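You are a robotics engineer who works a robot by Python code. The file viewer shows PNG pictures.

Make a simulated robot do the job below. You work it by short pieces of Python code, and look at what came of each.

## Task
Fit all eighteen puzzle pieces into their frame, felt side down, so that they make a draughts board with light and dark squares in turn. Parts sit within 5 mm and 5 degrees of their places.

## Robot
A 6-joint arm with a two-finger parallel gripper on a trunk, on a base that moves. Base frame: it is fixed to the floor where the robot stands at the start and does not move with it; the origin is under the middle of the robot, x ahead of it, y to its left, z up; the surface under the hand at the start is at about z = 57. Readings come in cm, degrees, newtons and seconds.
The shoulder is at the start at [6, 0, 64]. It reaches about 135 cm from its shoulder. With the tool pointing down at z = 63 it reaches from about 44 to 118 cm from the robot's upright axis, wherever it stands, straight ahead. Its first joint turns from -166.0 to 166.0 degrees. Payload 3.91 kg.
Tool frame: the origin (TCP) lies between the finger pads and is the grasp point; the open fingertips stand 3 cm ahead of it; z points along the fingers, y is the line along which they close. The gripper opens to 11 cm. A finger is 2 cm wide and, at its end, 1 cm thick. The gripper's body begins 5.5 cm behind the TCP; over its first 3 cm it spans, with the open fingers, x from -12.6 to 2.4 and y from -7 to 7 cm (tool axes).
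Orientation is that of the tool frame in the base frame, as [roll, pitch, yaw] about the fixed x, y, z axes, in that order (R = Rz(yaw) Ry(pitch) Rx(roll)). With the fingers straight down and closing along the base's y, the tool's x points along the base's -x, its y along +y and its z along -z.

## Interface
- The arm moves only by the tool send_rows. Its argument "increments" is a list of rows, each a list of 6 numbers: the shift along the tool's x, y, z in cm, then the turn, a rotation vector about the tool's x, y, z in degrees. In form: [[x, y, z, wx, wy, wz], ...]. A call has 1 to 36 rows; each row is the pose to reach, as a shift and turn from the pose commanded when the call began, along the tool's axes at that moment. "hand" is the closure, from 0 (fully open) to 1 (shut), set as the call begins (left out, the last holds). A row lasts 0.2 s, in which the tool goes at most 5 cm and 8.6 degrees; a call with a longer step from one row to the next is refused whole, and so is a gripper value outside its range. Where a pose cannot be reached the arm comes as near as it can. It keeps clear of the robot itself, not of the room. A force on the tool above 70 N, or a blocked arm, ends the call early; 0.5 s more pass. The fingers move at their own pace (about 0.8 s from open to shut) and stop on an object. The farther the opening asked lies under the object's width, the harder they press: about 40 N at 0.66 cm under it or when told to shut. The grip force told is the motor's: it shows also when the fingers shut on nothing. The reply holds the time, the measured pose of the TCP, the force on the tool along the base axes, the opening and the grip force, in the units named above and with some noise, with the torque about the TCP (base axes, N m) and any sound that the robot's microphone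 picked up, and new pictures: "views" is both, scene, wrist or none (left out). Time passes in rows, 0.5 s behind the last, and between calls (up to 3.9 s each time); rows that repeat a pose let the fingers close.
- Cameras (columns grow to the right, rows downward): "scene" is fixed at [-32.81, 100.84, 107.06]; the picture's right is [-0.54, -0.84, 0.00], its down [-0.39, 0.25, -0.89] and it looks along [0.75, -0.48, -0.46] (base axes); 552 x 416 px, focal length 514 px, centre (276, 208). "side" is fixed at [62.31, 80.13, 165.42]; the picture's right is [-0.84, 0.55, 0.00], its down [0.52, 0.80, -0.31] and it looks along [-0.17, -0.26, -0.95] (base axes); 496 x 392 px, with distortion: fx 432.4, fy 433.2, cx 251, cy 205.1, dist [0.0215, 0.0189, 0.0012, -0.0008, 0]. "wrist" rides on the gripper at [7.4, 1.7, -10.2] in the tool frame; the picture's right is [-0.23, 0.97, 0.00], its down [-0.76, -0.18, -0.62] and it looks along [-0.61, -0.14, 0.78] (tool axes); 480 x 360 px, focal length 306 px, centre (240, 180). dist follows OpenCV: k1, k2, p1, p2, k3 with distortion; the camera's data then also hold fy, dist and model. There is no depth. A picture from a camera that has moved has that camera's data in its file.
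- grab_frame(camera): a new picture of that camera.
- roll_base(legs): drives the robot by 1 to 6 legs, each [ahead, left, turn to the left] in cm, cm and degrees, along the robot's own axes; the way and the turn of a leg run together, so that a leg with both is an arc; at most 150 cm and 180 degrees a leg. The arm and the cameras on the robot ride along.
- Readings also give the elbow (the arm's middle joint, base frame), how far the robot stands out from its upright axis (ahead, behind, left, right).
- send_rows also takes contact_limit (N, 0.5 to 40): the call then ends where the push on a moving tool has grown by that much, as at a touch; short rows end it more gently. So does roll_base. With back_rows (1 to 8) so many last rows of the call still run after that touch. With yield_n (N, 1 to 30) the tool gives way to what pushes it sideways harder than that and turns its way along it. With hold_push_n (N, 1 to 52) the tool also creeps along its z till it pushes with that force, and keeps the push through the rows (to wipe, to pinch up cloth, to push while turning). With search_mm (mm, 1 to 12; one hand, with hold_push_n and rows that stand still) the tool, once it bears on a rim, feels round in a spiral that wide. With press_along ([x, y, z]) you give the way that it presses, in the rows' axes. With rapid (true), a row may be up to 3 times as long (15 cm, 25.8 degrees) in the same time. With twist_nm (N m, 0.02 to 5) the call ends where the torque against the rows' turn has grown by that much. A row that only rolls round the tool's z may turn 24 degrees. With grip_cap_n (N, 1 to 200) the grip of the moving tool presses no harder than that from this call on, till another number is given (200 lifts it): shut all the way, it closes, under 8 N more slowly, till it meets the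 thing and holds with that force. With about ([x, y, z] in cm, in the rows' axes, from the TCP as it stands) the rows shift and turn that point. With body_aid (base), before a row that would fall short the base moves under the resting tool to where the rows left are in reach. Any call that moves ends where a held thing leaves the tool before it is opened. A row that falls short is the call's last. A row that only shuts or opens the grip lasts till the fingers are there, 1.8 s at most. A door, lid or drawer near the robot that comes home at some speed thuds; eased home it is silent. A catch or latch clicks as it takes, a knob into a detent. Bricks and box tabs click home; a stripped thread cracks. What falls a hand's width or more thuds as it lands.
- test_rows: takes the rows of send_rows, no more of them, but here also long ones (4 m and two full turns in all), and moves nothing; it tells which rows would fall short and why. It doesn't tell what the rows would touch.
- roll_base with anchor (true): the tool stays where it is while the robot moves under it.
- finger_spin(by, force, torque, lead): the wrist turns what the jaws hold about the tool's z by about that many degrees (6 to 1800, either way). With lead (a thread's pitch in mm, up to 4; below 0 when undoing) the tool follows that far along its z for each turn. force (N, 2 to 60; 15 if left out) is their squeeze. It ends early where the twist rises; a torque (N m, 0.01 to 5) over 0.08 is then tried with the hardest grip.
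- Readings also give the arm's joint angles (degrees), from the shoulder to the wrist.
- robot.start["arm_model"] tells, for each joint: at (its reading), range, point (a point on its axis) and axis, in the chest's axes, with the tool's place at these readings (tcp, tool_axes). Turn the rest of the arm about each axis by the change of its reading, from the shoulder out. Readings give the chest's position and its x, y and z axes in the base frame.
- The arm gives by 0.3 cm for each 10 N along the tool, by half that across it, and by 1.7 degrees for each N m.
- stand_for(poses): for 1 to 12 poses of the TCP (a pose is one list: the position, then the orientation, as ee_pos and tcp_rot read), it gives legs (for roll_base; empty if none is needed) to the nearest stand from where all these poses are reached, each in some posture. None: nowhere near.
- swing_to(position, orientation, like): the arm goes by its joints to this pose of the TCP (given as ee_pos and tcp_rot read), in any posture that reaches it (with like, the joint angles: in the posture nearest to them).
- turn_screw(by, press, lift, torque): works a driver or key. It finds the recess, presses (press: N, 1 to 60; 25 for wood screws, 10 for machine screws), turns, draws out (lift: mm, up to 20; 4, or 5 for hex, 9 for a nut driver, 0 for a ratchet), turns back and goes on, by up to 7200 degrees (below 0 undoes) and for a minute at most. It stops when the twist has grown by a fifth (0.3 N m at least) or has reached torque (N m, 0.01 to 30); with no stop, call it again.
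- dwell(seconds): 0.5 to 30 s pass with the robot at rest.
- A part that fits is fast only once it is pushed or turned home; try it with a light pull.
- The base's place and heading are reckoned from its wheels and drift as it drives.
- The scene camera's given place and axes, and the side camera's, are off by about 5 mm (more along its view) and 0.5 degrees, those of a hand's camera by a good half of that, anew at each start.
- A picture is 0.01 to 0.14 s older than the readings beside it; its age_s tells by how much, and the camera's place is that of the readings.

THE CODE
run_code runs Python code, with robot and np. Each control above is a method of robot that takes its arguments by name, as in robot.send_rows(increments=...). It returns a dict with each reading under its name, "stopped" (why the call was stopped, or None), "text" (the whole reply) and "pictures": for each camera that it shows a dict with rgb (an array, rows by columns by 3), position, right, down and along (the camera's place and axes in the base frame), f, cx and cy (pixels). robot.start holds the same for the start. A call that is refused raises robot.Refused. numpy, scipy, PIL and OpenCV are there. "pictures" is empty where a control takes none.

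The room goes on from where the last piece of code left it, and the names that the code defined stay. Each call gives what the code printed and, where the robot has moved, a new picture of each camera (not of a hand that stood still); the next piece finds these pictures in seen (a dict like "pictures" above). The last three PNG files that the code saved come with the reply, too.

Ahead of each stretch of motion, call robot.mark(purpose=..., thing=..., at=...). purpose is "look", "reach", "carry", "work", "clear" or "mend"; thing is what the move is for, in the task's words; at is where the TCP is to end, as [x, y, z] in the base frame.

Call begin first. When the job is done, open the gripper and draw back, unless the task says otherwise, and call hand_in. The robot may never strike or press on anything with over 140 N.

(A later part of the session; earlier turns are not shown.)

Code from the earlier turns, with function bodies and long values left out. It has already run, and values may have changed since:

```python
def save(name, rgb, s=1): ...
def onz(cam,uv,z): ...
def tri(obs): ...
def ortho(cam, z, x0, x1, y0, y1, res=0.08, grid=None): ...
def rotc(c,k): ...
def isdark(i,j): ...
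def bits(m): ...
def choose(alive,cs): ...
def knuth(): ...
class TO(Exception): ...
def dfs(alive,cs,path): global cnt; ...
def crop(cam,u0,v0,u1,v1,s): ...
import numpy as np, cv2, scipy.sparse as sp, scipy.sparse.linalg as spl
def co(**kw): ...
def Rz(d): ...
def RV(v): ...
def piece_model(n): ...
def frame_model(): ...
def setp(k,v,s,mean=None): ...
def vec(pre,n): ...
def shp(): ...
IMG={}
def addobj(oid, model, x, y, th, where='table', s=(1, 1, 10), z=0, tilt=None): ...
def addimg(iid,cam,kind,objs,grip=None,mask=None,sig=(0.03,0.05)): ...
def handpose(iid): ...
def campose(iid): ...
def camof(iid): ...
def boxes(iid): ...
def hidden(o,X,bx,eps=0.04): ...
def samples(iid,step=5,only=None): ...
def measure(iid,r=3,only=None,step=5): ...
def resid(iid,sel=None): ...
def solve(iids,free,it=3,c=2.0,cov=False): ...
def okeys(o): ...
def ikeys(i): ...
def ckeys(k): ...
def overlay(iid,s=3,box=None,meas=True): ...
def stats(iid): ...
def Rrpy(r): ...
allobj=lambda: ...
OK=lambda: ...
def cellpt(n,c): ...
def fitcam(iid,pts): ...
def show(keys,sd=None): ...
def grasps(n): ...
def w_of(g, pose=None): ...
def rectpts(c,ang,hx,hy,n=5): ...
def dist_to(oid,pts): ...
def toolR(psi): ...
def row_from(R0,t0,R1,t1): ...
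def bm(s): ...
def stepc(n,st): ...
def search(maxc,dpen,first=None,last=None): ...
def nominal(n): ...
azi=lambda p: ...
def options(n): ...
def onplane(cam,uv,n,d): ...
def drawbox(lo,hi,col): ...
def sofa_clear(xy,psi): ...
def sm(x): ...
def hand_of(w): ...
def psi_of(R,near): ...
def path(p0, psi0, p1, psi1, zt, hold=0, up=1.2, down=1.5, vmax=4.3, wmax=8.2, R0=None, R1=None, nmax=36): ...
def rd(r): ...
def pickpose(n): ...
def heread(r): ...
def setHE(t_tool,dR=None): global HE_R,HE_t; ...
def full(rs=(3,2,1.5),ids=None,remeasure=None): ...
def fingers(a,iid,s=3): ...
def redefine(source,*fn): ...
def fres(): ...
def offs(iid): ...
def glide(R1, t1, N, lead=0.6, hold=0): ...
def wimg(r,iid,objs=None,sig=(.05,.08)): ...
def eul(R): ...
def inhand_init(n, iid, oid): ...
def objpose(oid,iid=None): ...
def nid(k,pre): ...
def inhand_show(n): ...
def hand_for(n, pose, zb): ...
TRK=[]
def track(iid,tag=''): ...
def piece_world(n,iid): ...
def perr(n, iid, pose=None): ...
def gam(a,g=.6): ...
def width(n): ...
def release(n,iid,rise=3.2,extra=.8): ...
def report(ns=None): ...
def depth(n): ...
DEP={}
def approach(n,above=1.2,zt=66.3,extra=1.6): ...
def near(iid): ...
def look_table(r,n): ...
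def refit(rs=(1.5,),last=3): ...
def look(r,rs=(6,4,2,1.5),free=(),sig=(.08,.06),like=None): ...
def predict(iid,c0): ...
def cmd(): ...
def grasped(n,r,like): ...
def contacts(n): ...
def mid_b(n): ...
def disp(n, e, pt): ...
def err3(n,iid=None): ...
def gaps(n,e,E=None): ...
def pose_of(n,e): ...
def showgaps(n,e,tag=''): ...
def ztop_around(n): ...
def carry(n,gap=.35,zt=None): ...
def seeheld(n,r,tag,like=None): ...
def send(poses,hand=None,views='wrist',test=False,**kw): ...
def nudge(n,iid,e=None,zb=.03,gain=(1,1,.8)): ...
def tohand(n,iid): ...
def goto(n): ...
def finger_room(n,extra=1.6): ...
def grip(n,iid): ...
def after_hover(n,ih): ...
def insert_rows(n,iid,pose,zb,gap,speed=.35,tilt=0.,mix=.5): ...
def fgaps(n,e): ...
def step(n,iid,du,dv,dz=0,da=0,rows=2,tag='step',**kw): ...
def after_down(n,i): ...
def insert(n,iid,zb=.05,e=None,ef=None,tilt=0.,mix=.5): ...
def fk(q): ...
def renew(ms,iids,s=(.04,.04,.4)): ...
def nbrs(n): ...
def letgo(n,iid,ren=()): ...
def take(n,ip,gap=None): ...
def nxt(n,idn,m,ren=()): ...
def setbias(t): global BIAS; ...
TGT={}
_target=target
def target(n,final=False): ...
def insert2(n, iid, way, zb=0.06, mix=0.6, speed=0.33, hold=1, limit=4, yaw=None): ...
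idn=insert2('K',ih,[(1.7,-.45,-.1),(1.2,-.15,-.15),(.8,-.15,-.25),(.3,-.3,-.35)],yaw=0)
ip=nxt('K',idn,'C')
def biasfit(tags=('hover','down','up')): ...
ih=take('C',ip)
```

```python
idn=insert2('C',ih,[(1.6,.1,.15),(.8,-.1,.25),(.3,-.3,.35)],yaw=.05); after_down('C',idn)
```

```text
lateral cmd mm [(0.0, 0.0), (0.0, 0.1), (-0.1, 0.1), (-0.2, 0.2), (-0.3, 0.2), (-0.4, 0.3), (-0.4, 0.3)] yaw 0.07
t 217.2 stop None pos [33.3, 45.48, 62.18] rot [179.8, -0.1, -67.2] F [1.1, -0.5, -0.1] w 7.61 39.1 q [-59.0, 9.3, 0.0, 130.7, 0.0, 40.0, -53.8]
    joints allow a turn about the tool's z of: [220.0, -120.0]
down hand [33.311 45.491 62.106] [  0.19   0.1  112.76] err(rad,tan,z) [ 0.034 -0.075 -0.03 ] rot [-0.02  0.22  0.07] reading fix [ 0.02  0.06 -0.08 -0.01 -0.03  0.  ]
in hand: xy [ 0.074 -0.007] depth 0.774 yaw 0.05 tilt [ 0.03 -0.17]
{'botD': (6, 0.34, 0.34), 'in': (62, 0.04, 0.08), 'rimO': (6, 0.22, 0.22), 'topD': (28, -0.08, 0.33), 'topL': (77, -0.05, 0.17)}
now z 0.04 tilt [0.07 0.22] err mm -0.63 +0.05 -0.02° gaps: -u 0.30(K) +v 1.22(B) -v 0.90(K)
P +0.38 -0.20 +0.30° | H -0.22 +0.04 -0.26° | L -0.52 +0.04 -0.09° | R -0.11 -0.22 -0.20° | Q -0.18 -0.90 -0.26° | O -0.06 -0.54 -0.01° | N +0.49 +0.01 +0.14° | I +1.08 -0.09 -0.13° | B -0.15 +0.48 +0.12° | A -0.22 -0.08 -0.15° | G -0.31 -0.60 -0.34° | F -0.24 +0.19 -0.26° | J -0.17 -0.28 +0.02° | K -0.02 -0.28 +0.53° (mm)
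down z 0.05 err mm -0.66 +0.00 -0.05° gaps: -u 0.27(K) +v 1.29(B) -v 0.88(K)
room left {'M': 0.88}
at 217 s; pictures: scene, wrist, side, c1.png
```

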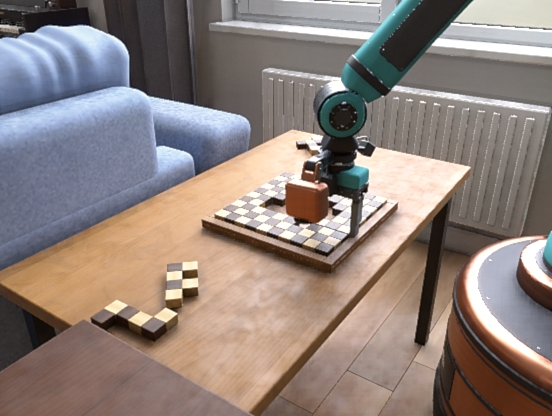

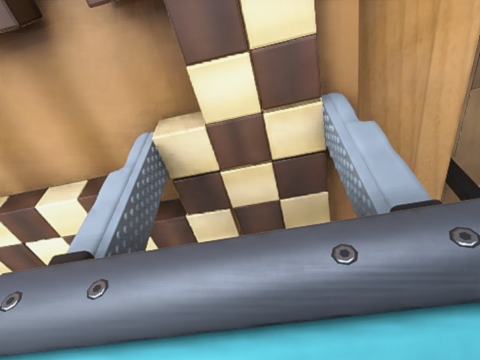

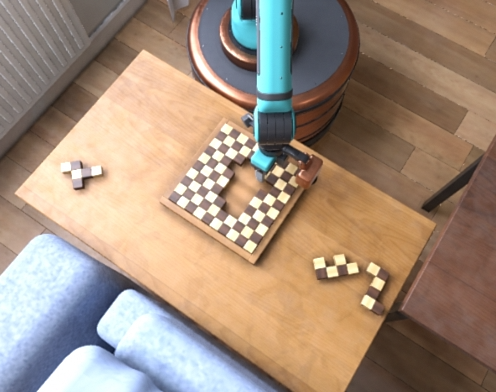

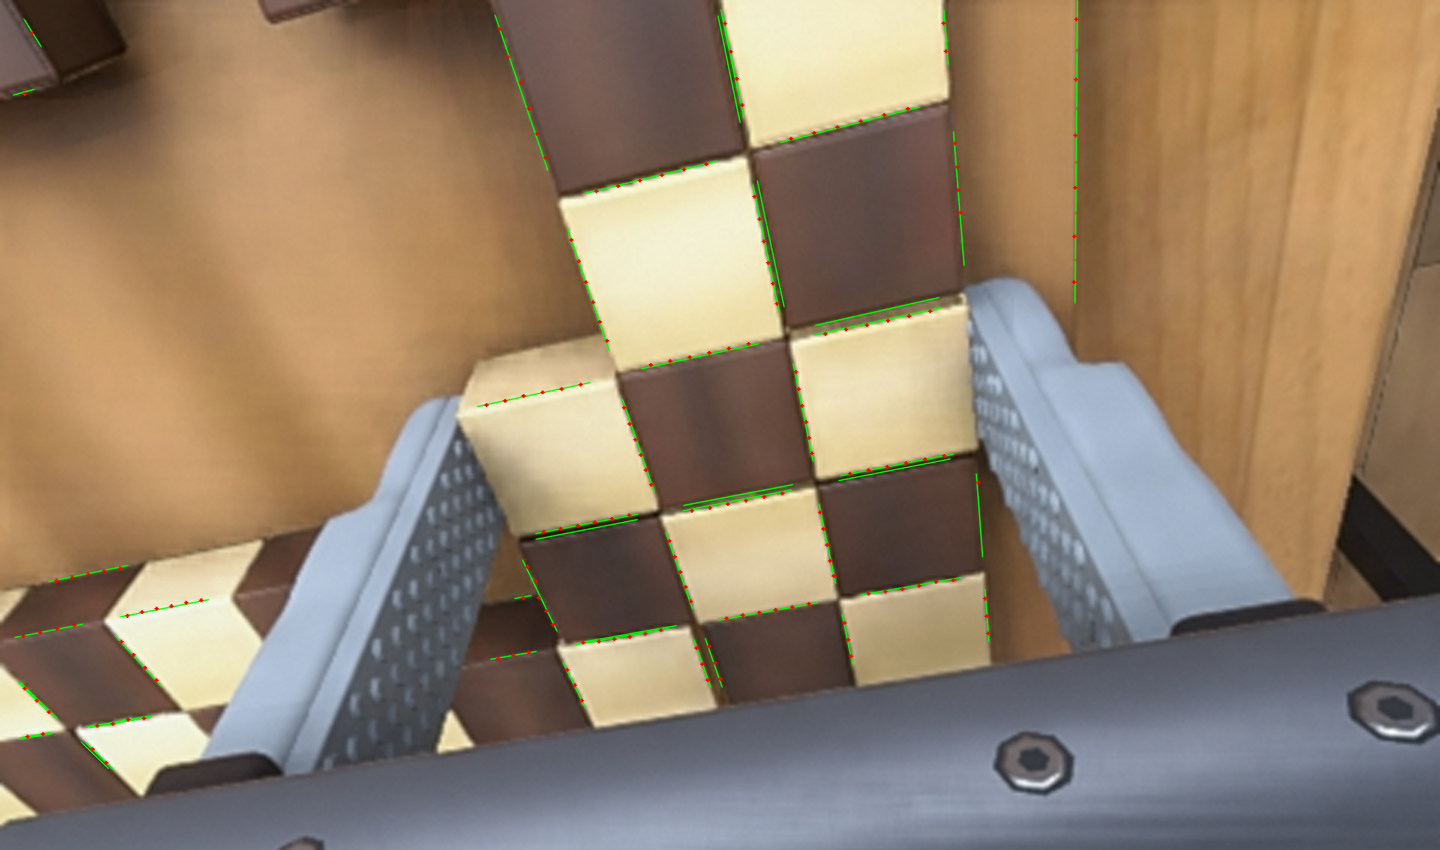

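```python
ip=nxt('C',idn,'M')
```

```text
t 219.3 stop None pos [33.46, 45.47, 65.29] rot [179.8, -0.1, -67.2] F [0.6, 0.0, 0.2] w 8.46 0.0 q [-59.0, 6.9, 0.0, 129.3, 0.0, 43.9, -53.8]
    joints allow a turn about the tool's z of: [220.0, -120.0]
up hand [33.294 45.489 65.271] [  0.22   0.09 112.73] err(rad,tan,z) [ 0.024 -0.062 -0.065] rot [0.02 0.23 0.04] reading fix [-0.06 -0.18 -0.08 -0.03  0.02 -0.06]
{'botD': (8, 0.33, 0.33), 'in': (88, -0.05, 0.09), 'rimO': (10, 0.18, 0.18), 'topD': (44, -0.04, 0.16), 'topL': (112, -0.09, 0.11)}
P +0.38 -0.19 +0.30° | H -0.23 +0.05 -0.26° | L -0.53 +0.04 -0.09° | R -0.12 -0.22 -0.21° | Q -0.19 -0.90 -0.25° | O -0.07 -0.54 -0.01° | N +0.48 +0.00 +0.14° | I +1.08 -0.10 -0.14° | B -0.15 +0.46 +0.11° | A -0.22 -0.07 -0.15° | G -0.31 -0.58 -0.32° | F -0.23 +0.20 -0.26° | J -0.16 -0.28 +0.02° | K -0.01 -0.30 +0.54° | C -0.58 -0.14 -0.14° (mm)
16 every row is in reach sofa 21.9
t 223.0 stop None pos [78.02, 21.46, 62.94] rot [-180.0, 0.2, -111.7] F [0.0, -0.1, 0.7] w 4.14 0.1 q [-16.5, 25.6, 0.0, 104.3, 0.0, 49.7, -51.8]
    joints allow a turn about the tool's z of: [220.0, -120.0]
{'botD': (6, 0.61, 0.61), 'in': (29, 0.08, 0.09), 'topD': (24, 0.46, 0.46), 'topL': (36, 0.01, 0.07)}
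pre hand [77.963 21.367 62.956] [-0.15 -0.09 68.3 ] err(rad,tan,z) [ 0.014 -0.094  0.122] rot [-0.02 -0.17 -0.04] reading fix [ 0.01 -0.03  0.04  0.   -0.02  0.  ]
moved [-0.    0.02 -0.14]
(np.float64(19.014394931536827), 'frame')
at 223 s; pictures: scene, wrist, side, c1.png
```

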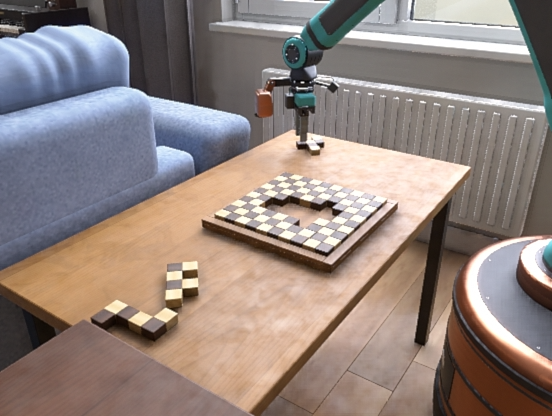

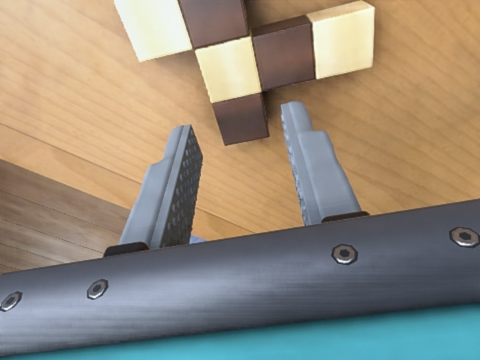

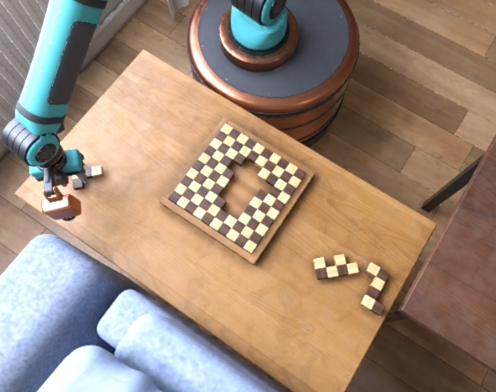

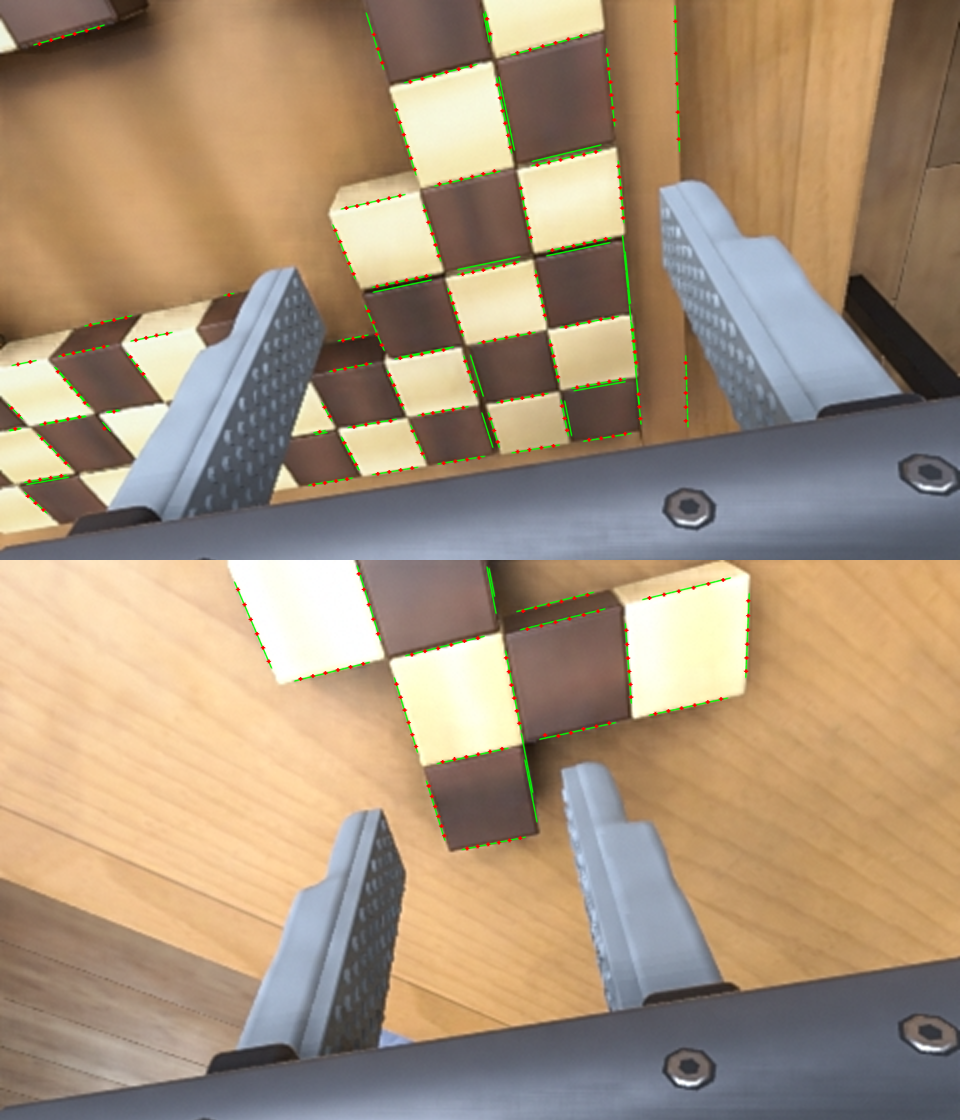

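```python
TGT['M']=(.025,-.02,-.05); ih=take('M',ip,gap=.4)
```

```text
finger room (np.float64(19.014394931536827), 'frame')
t 224.1 stop None pos [78.07, 21.45, 60.61] rot [-180.0, 0.2, -111.7] F [-0.1, -0.7, -1.0] w 4.14 0.0 q [-16.6, 27.0, 0.0, 105.0, 0.1, 47.6, -51.8]
    joints allow a turn about the tool's z of: [220.0, -120.0]
t 225.3 stop None pos [78.15, 21.57, 60.57] rot [180.0, 0.0, -111.8] F [0.9, -0.2, 0.9] w 2.41 39.2 q [-16.7, 27.0, 0.0, 104.9, -0.1, 47.8, -51.6]
    mean force: [0.14, -0.28, -0.09]
    joints allow a turn about the tool's z of: [220.0, -120.0]
in hand: xy [-0.034 -0.014] depth 1.010 yaw -0.67 tilt [ 0.08 -0.02]
grip hand [78.071 21.565 60.623] [-0.08  0.02 68.27] err(rad,tan,z) [ 0.212 -0.014  0.035] rot [-0.06 -0.05  0.05] reading fix [-0.02 -0.02  0.1   0.   -0.03  0.  ]
{'botD': (6, 0.65, 0.65), 'in': (30, 0.21, 0.21), 'topD': (17, 0.26, 0.36), 'topL': (36, 0.13, 0.14)}
bias [ 0.081 -0.057 -0.037]
target err mm +0.25 -0.20 -0.05° gaps: +u 1.62(I) -u 1.29(B) +v 0.87(C) -v 0.98(J)
18 every row is in reach sofa 19.3
t 229.1 stop None pos [41.49, 46.02, 63.88] rot [-179.9, 0.1, -156.4] F [-1.4, 0.2, -0.4] w 2.41 39.7 q [-52.5, 12.0, 0.0, 124.3, -0.3, 43.4, 29.1]
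    joints allow a turn about the tool's z of: [140.0, -200.0]
hover hand [41.595 46.154 63.867] [-0.15 -0.12 23.52] err(rad,tan,z) [ 0.028 -0.099 -0.045] rot [-0.13 -0.09  0.08] reading fix [ 0.01 -0.04 -0.1  -0.09 -0.04 -0.08]
in hand: xy [-0.02  -0.013] depth 1.005 yaw -0.56 tilt [0.19 0.27]
{'botD': (10, 0.06, 0.48), 'in': (134, 0.13, 0.18), 'rimO': (10, 0.24, 0.24), 'topD': (54, 0.06, 0.15), 'topL': (164, -0.01, 0.14)}
now z 2.05 tilt [0.04 0.15] err mm +0.14 -0.94 +0.13° gaps: +u 1.83(I) -u 1.07(B) +v 1.64(C) -v 0.16(J)
P +0.34 -0.22 +0.29° | H -0.25 -0.01 -0.23° | L -0.55 +0.02 -0.09° | R -0.13 -0.21 -0.22° | Q -0.20 -0.90 -0.25° | O -0.07 -0.51 -0.04° | N +0.48 -0.01 +0.12° | I +1.06 -0.07 -0.10° | B -0.16 +0.46 +0.12° | A -0.20 -0.11 -0.15° | G -0.24 -0.60 -0.34° | F -0.19 +0.23 -0.18° | J -0.12 -0.28 +0.02° | K -0.03 -0.31 +0.53° | C -0.57 -0.16 -0.16° (mm)
in hand: xy [-0.021 -0.013] depth 1.006 yaw -0.56 tilt [0.19 0.28]
hover err mm +0.15 -0.93 +0.15° gaps: +u 1.83(I) -u 1.07(B) +v 1.61(C) -v 0.17(J)
at 229 s; pictures: scene, wrist, side, c1.png
```

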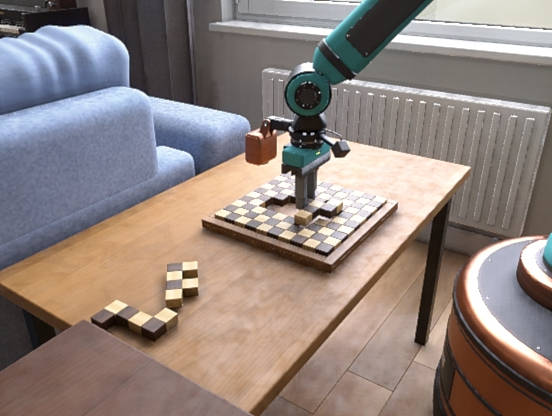

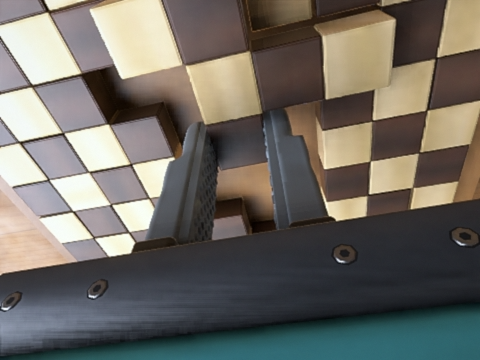

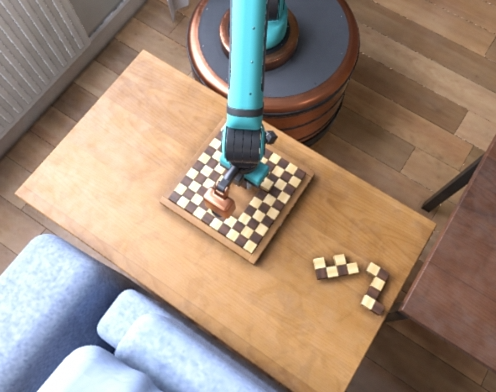

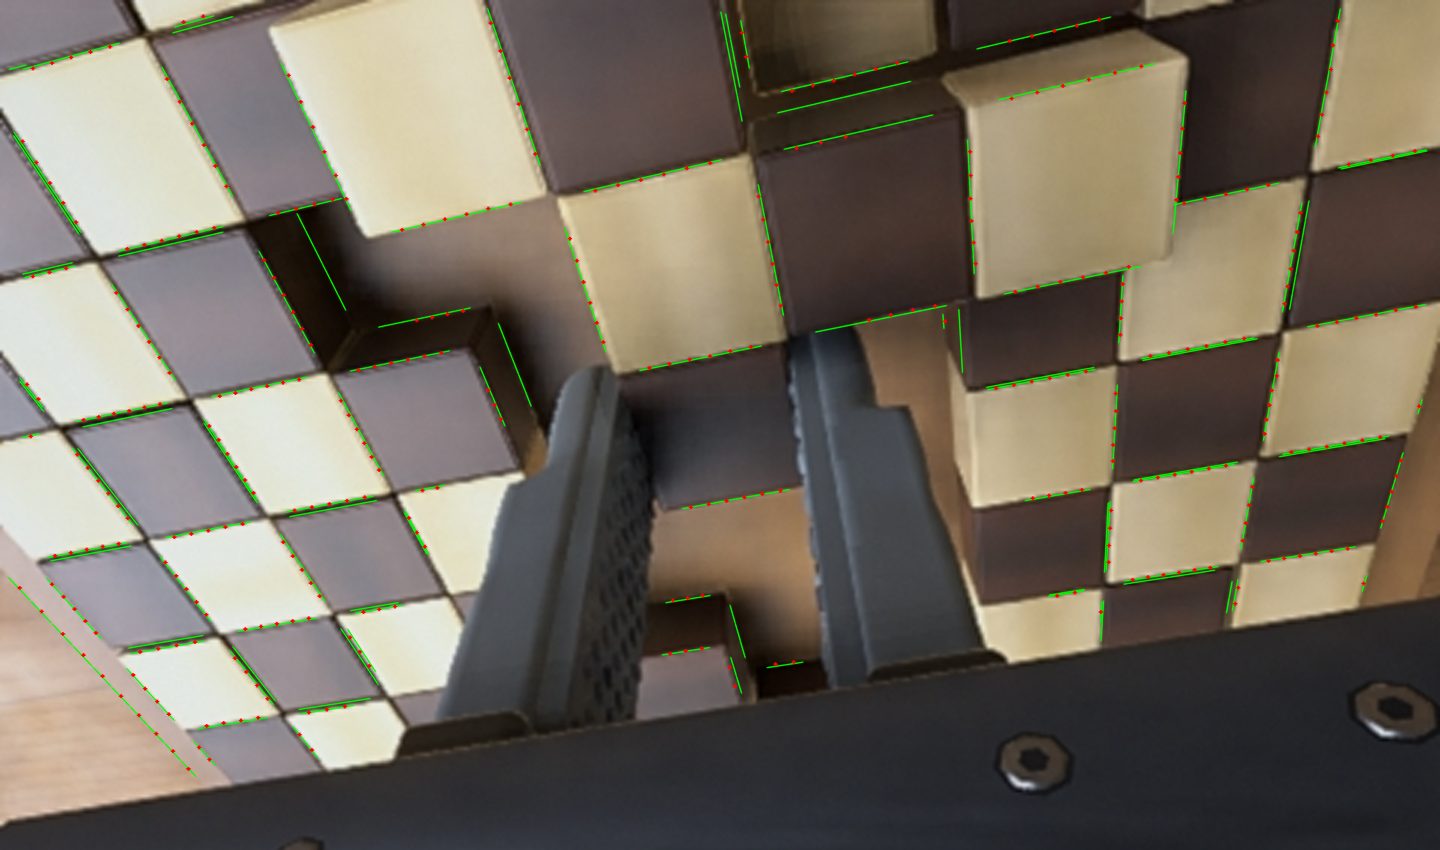

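```python
import inspect
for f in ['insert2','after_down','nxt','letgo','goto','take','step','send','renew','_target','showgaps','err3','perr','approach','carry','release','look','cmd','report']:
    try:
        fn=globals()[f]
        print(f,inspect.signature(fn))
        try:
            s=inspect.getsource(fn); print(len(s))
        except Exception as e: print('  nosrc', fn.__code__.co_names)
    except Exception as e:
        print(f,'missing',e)
print(DEP); print(TGT)
print(ih, err3('M',ih))
```

```text
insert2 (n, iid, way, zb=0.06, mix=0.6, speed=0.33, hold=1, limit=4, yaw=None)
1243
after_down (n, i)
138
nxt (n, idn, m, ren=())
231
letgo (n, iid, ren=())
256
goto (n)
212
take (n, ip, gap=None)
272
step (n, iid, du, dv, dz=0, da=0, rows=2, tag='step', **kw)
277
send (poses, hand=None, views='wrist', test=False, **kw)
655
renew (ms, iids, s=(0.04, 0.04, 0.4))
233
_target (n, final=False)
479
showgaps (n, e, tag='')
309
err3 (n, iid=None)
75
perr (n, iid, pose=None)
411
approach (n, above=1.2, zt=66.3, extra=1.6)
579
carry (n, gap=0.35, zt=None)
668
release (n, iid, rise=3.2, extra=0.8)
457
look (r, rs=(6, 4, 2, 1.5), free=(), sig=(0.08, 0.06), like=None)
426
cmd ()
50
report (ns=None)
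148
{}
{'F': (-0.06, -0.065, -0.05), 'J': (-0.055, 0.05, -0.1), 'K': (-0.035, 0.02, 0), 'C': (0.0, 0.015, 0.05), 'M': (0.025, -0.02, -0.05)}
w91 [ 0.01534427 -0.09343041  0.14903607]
at 229 s; pictures: none, as the robot has not moved
```

```python
idn=insert2('M',ih,[(1.85,.2,-.25),(1.2,0,-.15),(.3,-.3,-.05)],yaw=-.05)
after_down('M',idn)
save('c1.png',overlay(idn,2))
```

```text
lateral cmd mm [(-0.1, 0.2), (-0.2, 0.3), (-0.3, 0.3), (-0.4, 0.4), (-0.4, 0.4), (-0.5, 0.4), (-0.6, 0.5), (-0.6, 0.5)] yaw -0.10
t 231.1 stop None pos [41.61, 46.21, 61.85] rot [-179.9, 0.1, -156.4] F [0.7, 0.5, -0.2] w 2.41 39.0 q [-52.5, 13.5, 0.0, 125.1, -0.4, 41.2, 29.2]
    joints allow a turn about the tool's z of: [140.0, -200.0]
down hand [41.533 46.213 61.873] [-0.14 -0.15 23.52] err(rad,tan,z) [ 0.067 -0.083 -0.047] rot [-0.14 -0.12  0.19] reading fix [ 0.01 -0.02 -0.03 -0.03  0.07  0.02]
in hand: xy [-0.022 -0.017] depth 1.007 yaw -0.57 tilt [0.19 0.29]
{'botD': (8, 0.18, 0.32), 'in': (123, 0.12, 0.15), 'rimO': (1, 0.09, 0.09), 'topD': (48, 0.07, 0.17), 'topL': (136, 0.01, 0.11)}
now z 0.05 tilt [0.05 0.14] err mm -0.21 -0.19 +0.13° gaps: +u 2.18(I) -u 0.73(B) +v 0.86(C) -v 0.92(J)
P +0.33 -0.23 +0.29° | H -0.25 -0.05 -0.19° | L -0.55 +0.01 -0.09° | R -0.13 -0.20 -0.22° | Q -0.20 -0.89 -0.26° | O -0.06 -0.49 -0.05° | N +0.49 -0.02 +0.11° | I +1.04 -0.07 -0.08° | B -0.16 +0.48 +0.13° | A -0.19 -0.14 -0.15° | G -0.21 -0.59 -0.34° | F -0.19 +0.25 -0.15° | J -0.11 -0.26 +0.03° | K -0.05 -0.27 +0.52° | C -0.56 -0.11 -0.12° (mm)
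down z 0.05 err mm -0.20 -0.14 +0.16° gaps: +u 2.18(I) -u 0.71(B) +v 0.89(C) -v 0.93(J)
room left {'D': 0.75, 'E': 0.94}
at 231 s; pictures: scene, wrist, side, c1.png
```

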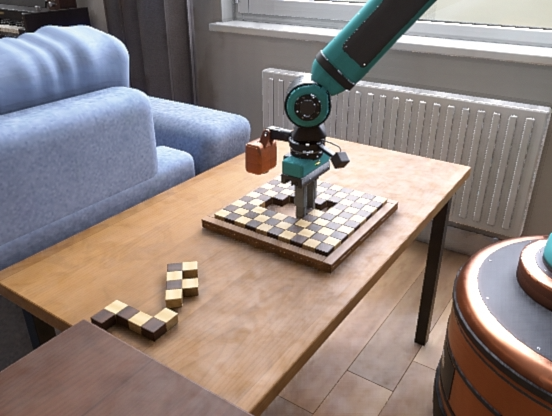

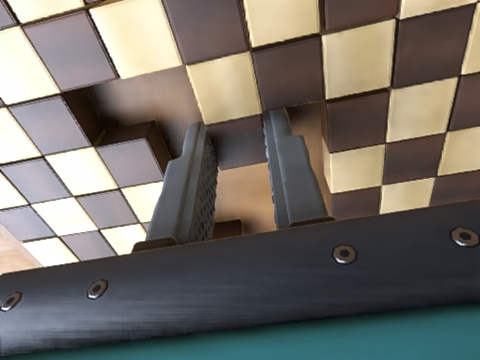

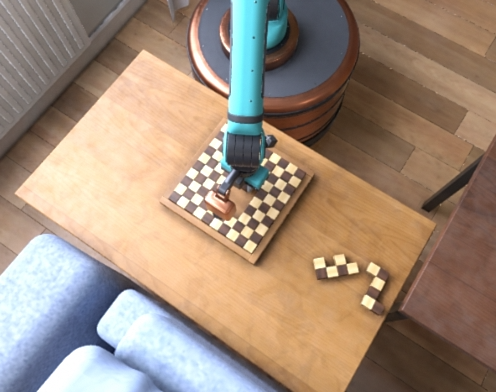

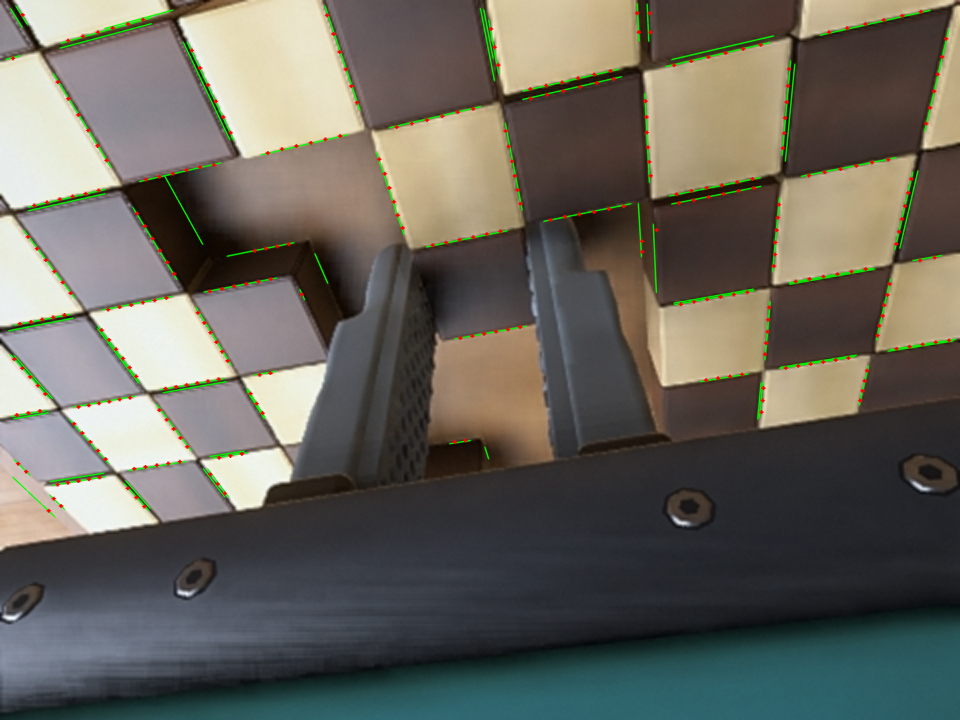

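```python
ip=nxt('M',idn,'D')
print(_target('D'),_target('D',final=True)); showgaps('D',_target('D'),'entry')
```

```text
t 233.2 stop None pos [41.48, 46.12, 64.94] rot [-179.8, 0.1, -156.4] F [0.4, 0.5, -0.3] w 3.31 0.1 q [-52.6, 11.2, 0.0, 123.8, -0.3, 44.7, 29.2]
    joints allow a turn about the tool's z of: [140.0, -200.0]
up hand [41.491 46.221 65.005] [-0.19 -0.07 23.53] err(rad,tan,z) [ 0.047 -0.045 -0.115] rot [-0.14 -0.03  0.19] reading fix [ 0.02 -0.01 -0.13 -0.05 -0.04 -0.01]
{'botD': (12, -0.27, 0.4), 'in': (136, 0.09, 0.14), 'rimO': (16, 0.14, 0.14), 'topD': (74, 0.1, 0.18), 'topL': (171, -0.0, 0.09)}
P +0.33 -0.25 +0.29° | H -0.24 -0.09 -0.18° | L -0.55 -0.01 -0.08° | R -0.12 -0.19 -0.23° | Q -0.20 -0.88 -0.26° | O -0.06 -0.46 -0.06° | N +0.49 +0.01 +0.11° | I +1.03 -0.04 -0.07° | B -0.17 +0.51 +0.14° | A -0.17 -0.17 -0.15° | G -0.21 -0.60 -0.35° | F -0.16 +0.24 -0.15° | J -0.10 -0.26 +0.04° | K -0.06 -0.26 +0.52° | C -0.56 -0.09 -0.11° | M -0.27 -0.18 +0.18° (mm)
15 every row is in reach sofa 21.6
t 236.5 stop None pos [31.89, 90.03, 62.62] rot [-179.9, 0.2, 114.5] F [-0.1, -0.5, -0.2] w 4.12 0.0 q [-74.0, 41.6, 0.0, 76.3, -0.1, 62.1, 139.5]
    joints allow a turn about the tool's z of: [30.0, -310.0]
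{'in': (11, 0.17, 0.17), 'topD': (26, -0.16, 0.22), 'topL': (11, 0.22, 0.22)}
pre hand [31.943 90.06  62.731] [ -0.19  -0.22 -65.53] err(rad,tan,z) [-0.035 -0.066 -0.103] rot [-0.    0.29  0.02] reading fix [ 0.03  0.06  0.08 -0.01  0.   -0.  ]
moved [-0.   -0.01  0.04]
(np.float64(7.15327795708674), 'E0')
[-0.02035226 -0.02866077 -0.03115532] [-0.00987959 -0.04398918 -0.1075227 ]
entry err mm -0.20 -0.29 -0.03° gaps: +u 0.58(L) -u 0.81(J) +v 0.97(M) -v 0.99(G)
at 237 s; pictures: scene, wrist, side, c1.png
```

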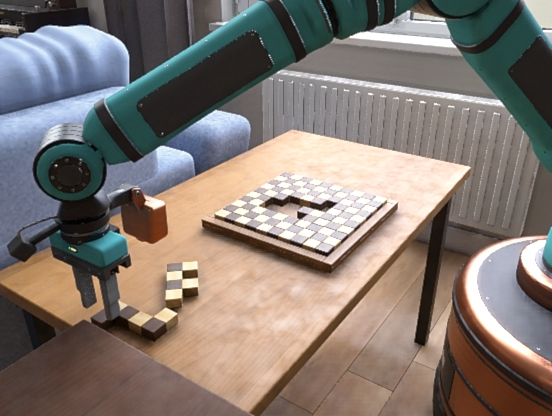

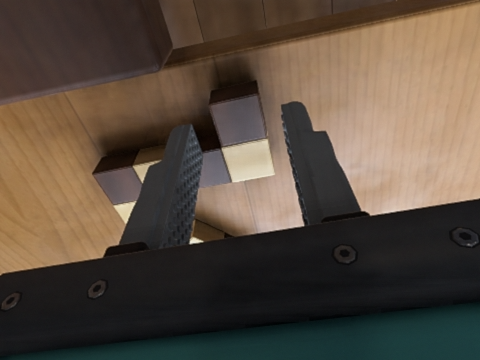

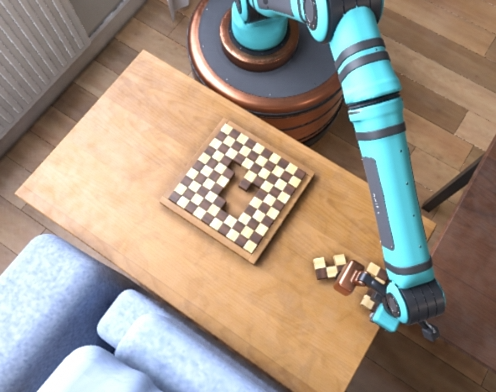

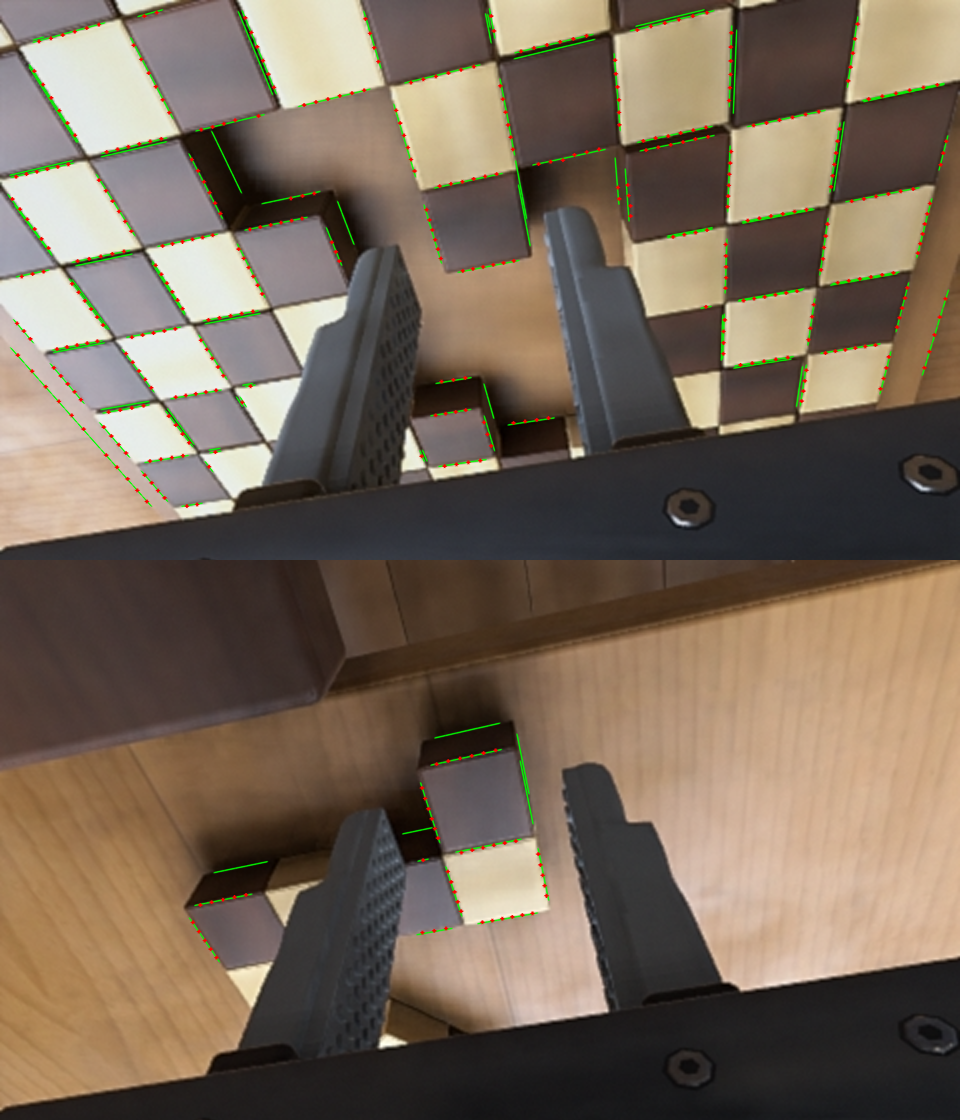

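```python
TGT['D']=(-0.025,-0.03,-0.03)
ih=take('D',ip)
```

```text
finger room (np.float64(7.15327795708674), 'E0')
t 237.7 stop None pos [31.92, 90.06, 60.57] rot [-179.9, 0.2, 114.5] F [0.6, 0.5, -0.1] w 4.12 0.0 q [-74.0, 42.5, 0.0, 77.0, 0.0, 60.4, 139.5]
    joints allow a turn about the tool's z of: [30.0, -310.0]
t 238.7 stop None pos [31.97, 90.06, 60.56] rot [-180.0, 0.1, 114.5] F [-0.3, 0.4, -0.5] w 2.41 39.4 q [-74.0, 42.5, 0.0, 77.1, 0.0, 60.2, 139.5]
    mean force: [-0.06, 0.07, 0.23]
    joints allow a turn about the tool's z of: [30.0, -310.0]
in hand: xy [-0.014  0.01 ] depth 1.031 yaw -0.00 tilt [ 0.01 -0.06]
grip hand [31.828 90.01  60.603] [ -0.01   0.06 -65.59] err(rad,tan,z) [-0.092 -0.037 -0.106] rot [ 0.04 -0.04 -0.06] reading fix [ 0.    0.01  0.   -0.   -0.    0.  ]
{'in': (15, 0.13, 0.15), 'topD': (17, -0.16, 0.21), 'topL': (10, 0.16, 0.23)}
bias [ 0.085 -0.055 -0.05 ]
target err mm -0.25 -0.30 -0.03° gaps: +u 0.63(L) -u 0.77(J) +v 0.99(M) -v 0.97(G)
18 every row is in reach sofa 22.7
t 242.5 stop None pos [46.48, 48.1, 63.9] rot [-179.9, -0.1, 113.2] F [-0.4, 0.8, -1.7] w 2.41 38.8 q [-50.0, 15.6, 0.0, 119.0, 0.3, 45.3, 116.7]
    joints allow a turn about the tool's z of: [50.0, -290.0]
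hover hand [46.372 48.118 63.963] [ -0.15   0.13 -66.96] err(rad,tan,z) [ 0.085 -0.126 -0.045] rot [0.13 0.1  0.25] reading fix [-0.06 -0.01  0.01  0.02 -0.01 -0.1 ]
in hand: xy [-0.013  0.01 ] depth 1.029 yaw 0.07 tilt [0.08 0.11]
{'botD': (20, 0.13, 0.29), 'in': (115, 0.15, 0.18), 'rimO': (21, 0.49, 0.49), 'topD': (76, 0.24, 0.3), 'topL': (149, 0.04, 0.17)}
now z 2.15 tilt [0.24 0.07] err mm +0.14 -1.07 +0.29° gaps: +u 0.17(L) -u 1.18(M) +v 1.95(M) -v -0.09(G)
P +0.35 -0.28 +0.29° | H -0.22 -0.15 -0.17° | L -0.57 -0.06 -0.10° | R -0.02 -0.11 -0.15° | Q -0.17 -0.85 -0.28° | O -0.04 -0.43 -0.06° | N +0.48 +0.04 +0.11° | I +1.02 -0.02 -0.06° | B -0.18 +0.51 +0.15° | A -0.16 -0.19 -0.15° | G -0.20 -0.62 -0.35° | F -0.16 +0.21 -0.15° | J -0.11 -0.29 +0.03° | K -0.05 -0.29 +0.50° | C -0.56 -0.13 -0.08° | M -0.27 -0.23 +0.20° (mm)
in hand: xy [-0.013  0.01 ] depth 1.029 yaw 0.07 tilt [0.08 0.11]
hover err mm +0.18 -1.06 +0.31° gaps: +u 0.10(L) -u 1.22(M) +v 1.89(M) -v -0.07(G)
at 243 s; pictures: scene, wrist, side, c1.png
```

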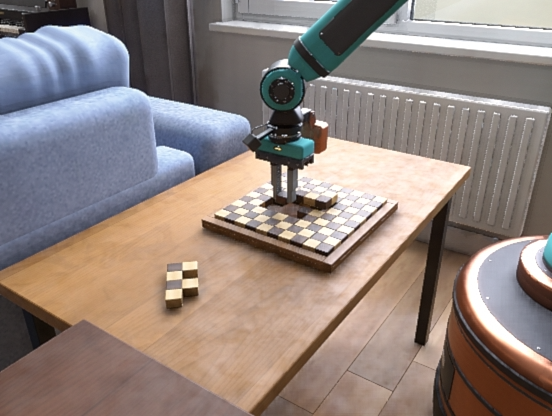

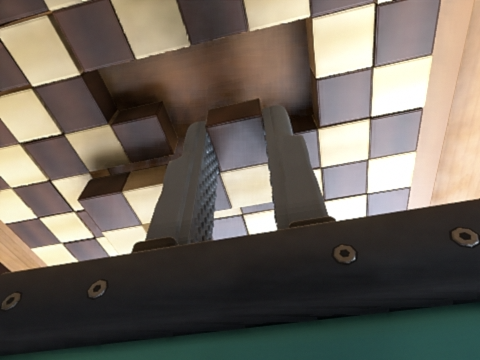

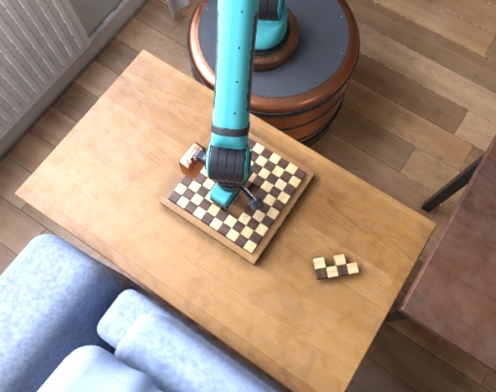

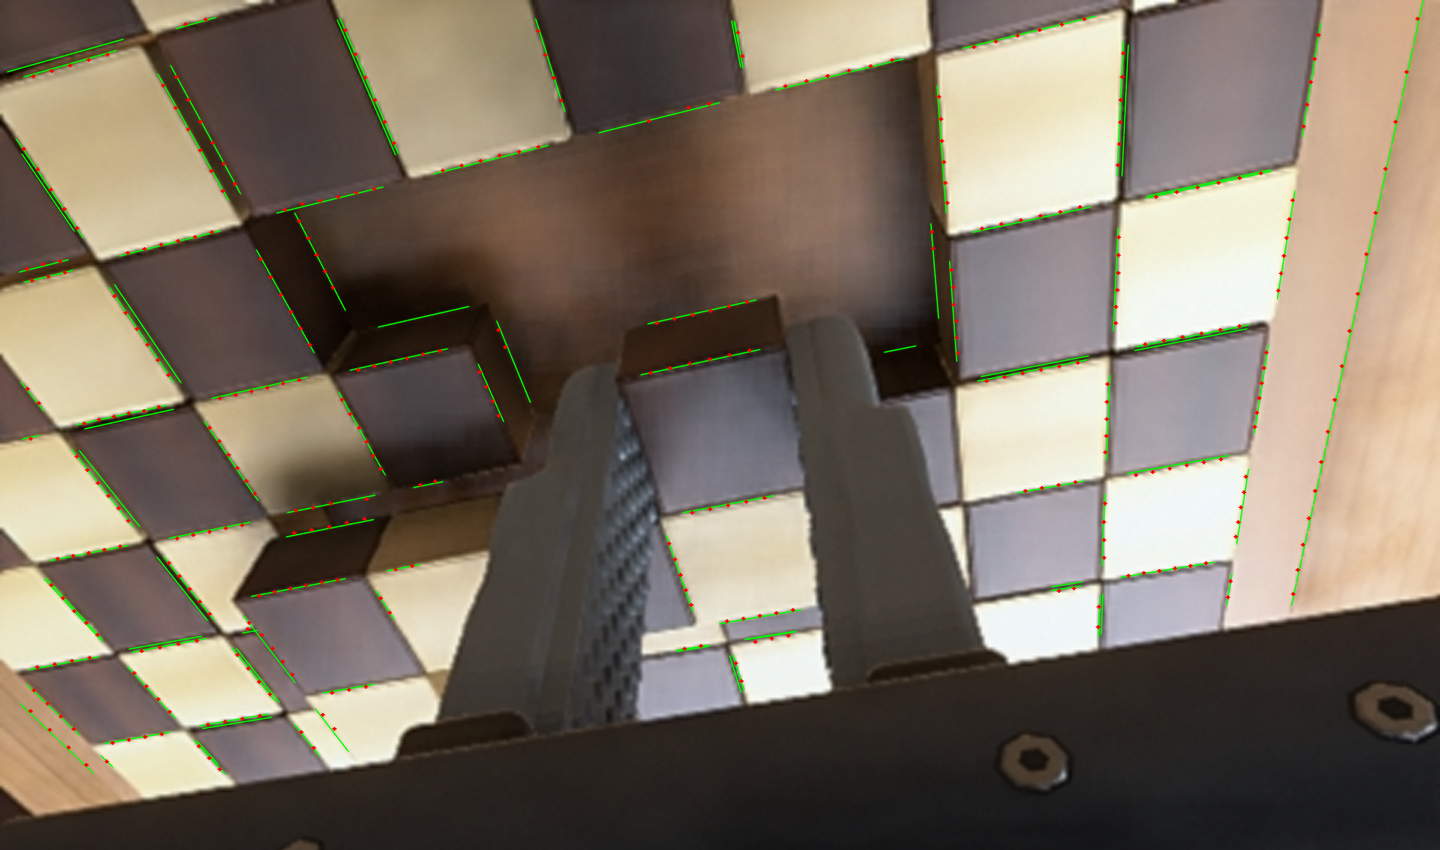

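```python
i2=insert2('D',ih,[(2.0,-.25,-.3),(1.8,-.25,-.3)],zb=1.82,yaw=-.05)
sd=refit(); showgaps('D',err3('D',i2),'z %.2f'%perr('D',i2)[0][2])
```

```text
lateral cmd mm [(-0.0, 0.1), (-0.1, 0.2), (-0.1, 0.2)] yaw -0.15
t 243.5 stop None pos [46.32, 48.1, 63.65] rot [-179.6, 0.0, 112.6] F [0.4, -0.5, -0.4] w 2.41 39.7 q [-50.0, 15.8, 0.0, 119.2, 0.3, 45.0, 117.3]
    joints allow a turn about the tool's z of: [50.0, -290.0]
down hand [46.318 48.133 63.658] [ -0.2    0.17 -67.47] err(rad,tan,z) [ 0.061 -0.102 -0.023] rot [ 0.19  0.12 -0.11] reading fix [ 0.04  0.07  0.06  0.   -0.02 -0.03]
in hand: xy [-0.014  0.011] depth 1.030 yaw 0.04 tilt [0.05 0.04]
{'botD': (16, 0.1, 0.13), 'in': (118, 0.16, 0.17), 'rimO': (15, 0.47, 0.47), 'topD': (74, 0.15, 0.23), 'topL': (146, 0.01, 0.14)}
now z 1.85 tilt [0.21 0.15] err mm -0.57 -0.33 -0.25° gaps: +u 0.91(L) -u 0.30(J) +v 0.76(M) -v 1.17(G)
z 1.85 err mm -0.56 -0.32 -0.24° gaps: +u 0.91(L) -u 0.31(J) +v 0.72(M) -v 1.17(G)
at 244 s; pictures: scene, wrist, side, c1.png
```

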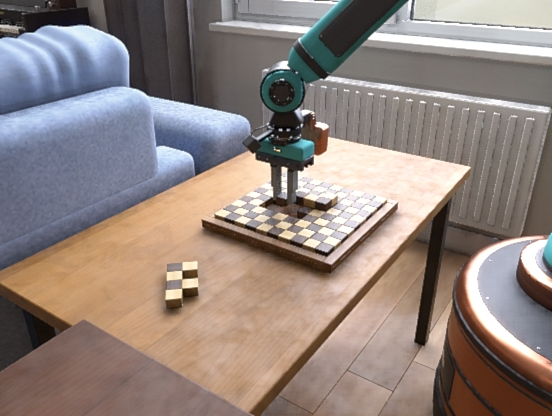

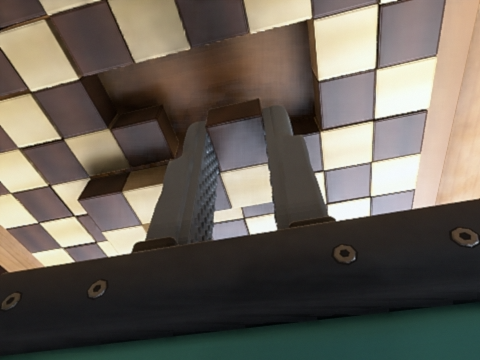

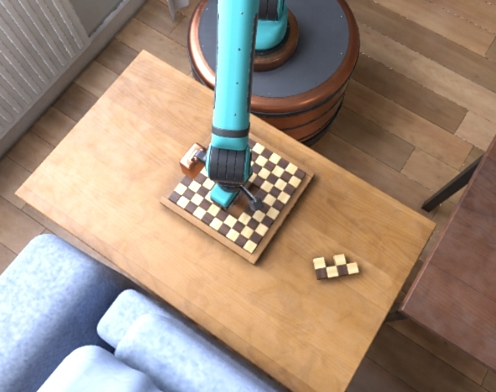

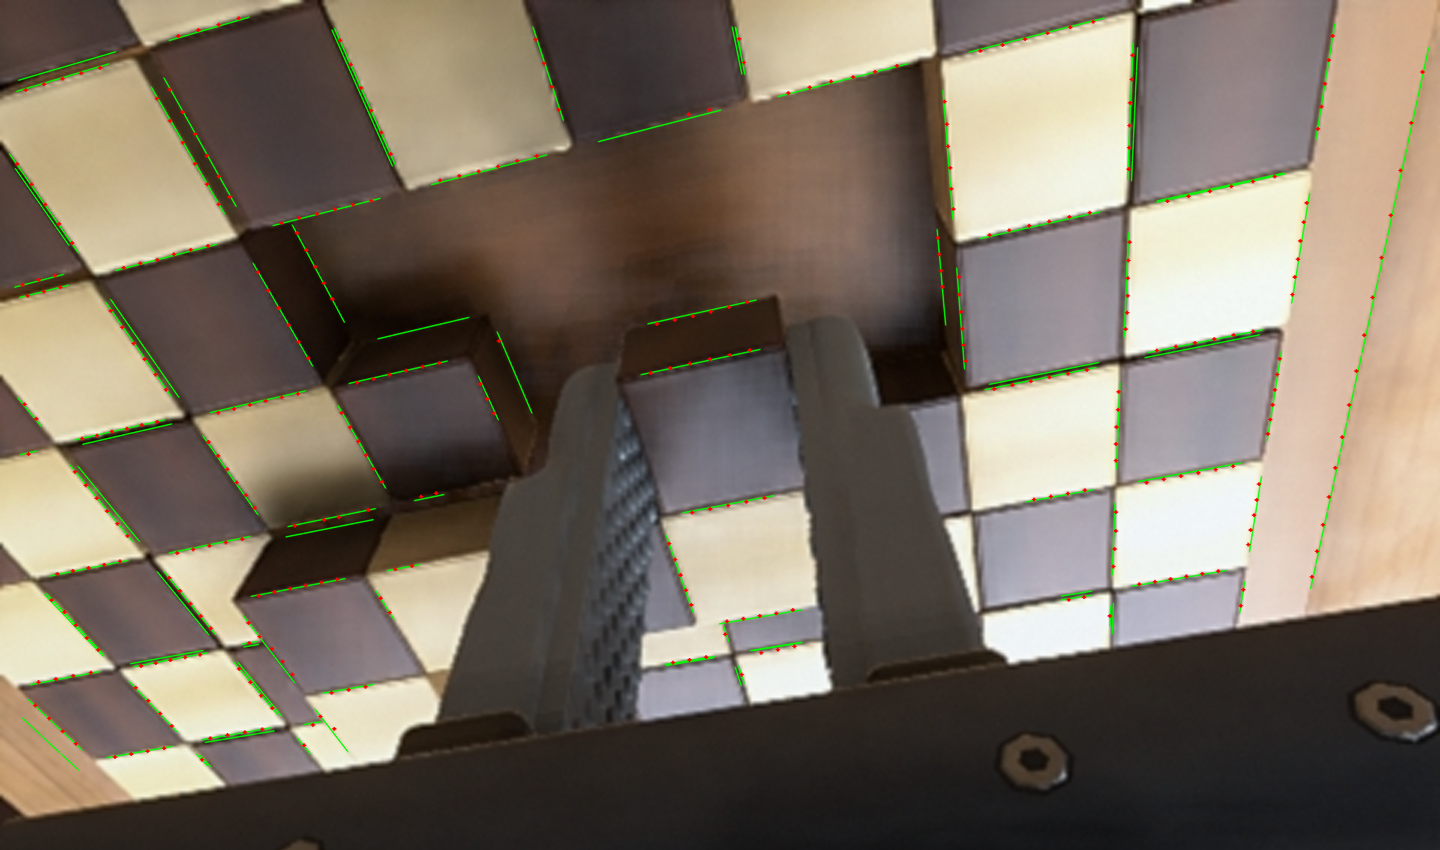

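```python
idn=insert2('D',i2,[(1.6,-.3,-.35),(.3,-.2,-.4)],yaw=-.1)
after_down('D',idn)
```

```text
lateral cmd mm [(0.1, -0.1), (0.2, -0.3), (0.3, -0.3), (0.3, -0.3), (0.3, -0.3), (0.3, -0.3), (0.3, -0.3)] yaw 0.04
t 245.4 stop None pos [46.42, 48.06, 61.74] rot [-179.7, 0.0, 112.6] F [-0.2, 0.5, -0.1] w 2.41 39.2 q [-49.9, 17.0, 0.0, 119.8, 0.3, 43.2, 117.1]
    joints allow a turn about the tool's z of: [50.0, -290.0]
down hand [46.413 48.089 61.86 ] [ -0.21   0.14 -67.45] err(rad,tan,z) [ 0.075 -0.157 -0.047] rot [ 0.17  0.14 -0.13] reading fix [ 0.    0.05  0.05  0.07 -0.05 -0.02]
in hand: xy [-0.018  0.011] depth 1.031 yaw -0.01 tilt [-0.02 -0.04]
{'botD': (11, 0.05, 0.24), 'in': (107, 0.19, 0.2), 'rimO': (5, 0.35, 0.35), 'topD': (56, 0.08, 0.18), 'topL': (125, -0.02, 0.14)}
now z 0.06 tilt [0.11 0.22] err mm +0.12 -1.07 -0.28° gaps: +u 0.22(L) -u 0.96(J) +v 1.43(M) -v 0.46(G)
P +0.35 -0.29 +0.28° | H -0.21 -0.20 -0.15° | L -0.58 -0.11 -0.11° | R +0.04 -0.11 -0.16° | Q -0.16 -0.84 -0.31° | O -0.02 -0.41 -0.07° | N +0.47 +0.09 +0.09° | I +1.02 +0.01 -0.04° | B -0.18 +0.51 +0.17° | A -0.15 -0.19 -0.15° | G -0.19 -0.63 -0.33° | F -0.14 +0.20 -0.15° | J -0.10 -0.31 +0.03° | K -0.03 -0.31 +0.48° | C -0.55 -0.17 -0.08° | M -0.26 -0.29 +0.24° (mm)
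down z 0.06 err mm +0.14 -1.09 -0.27° gaps: +u 0.19(L) -u 0.98(J) +v 1.43(M) -v 0.44(G)
room left {'E': 0.59}
at 245 s; pictures: scene, wrist, side, c1.png
```

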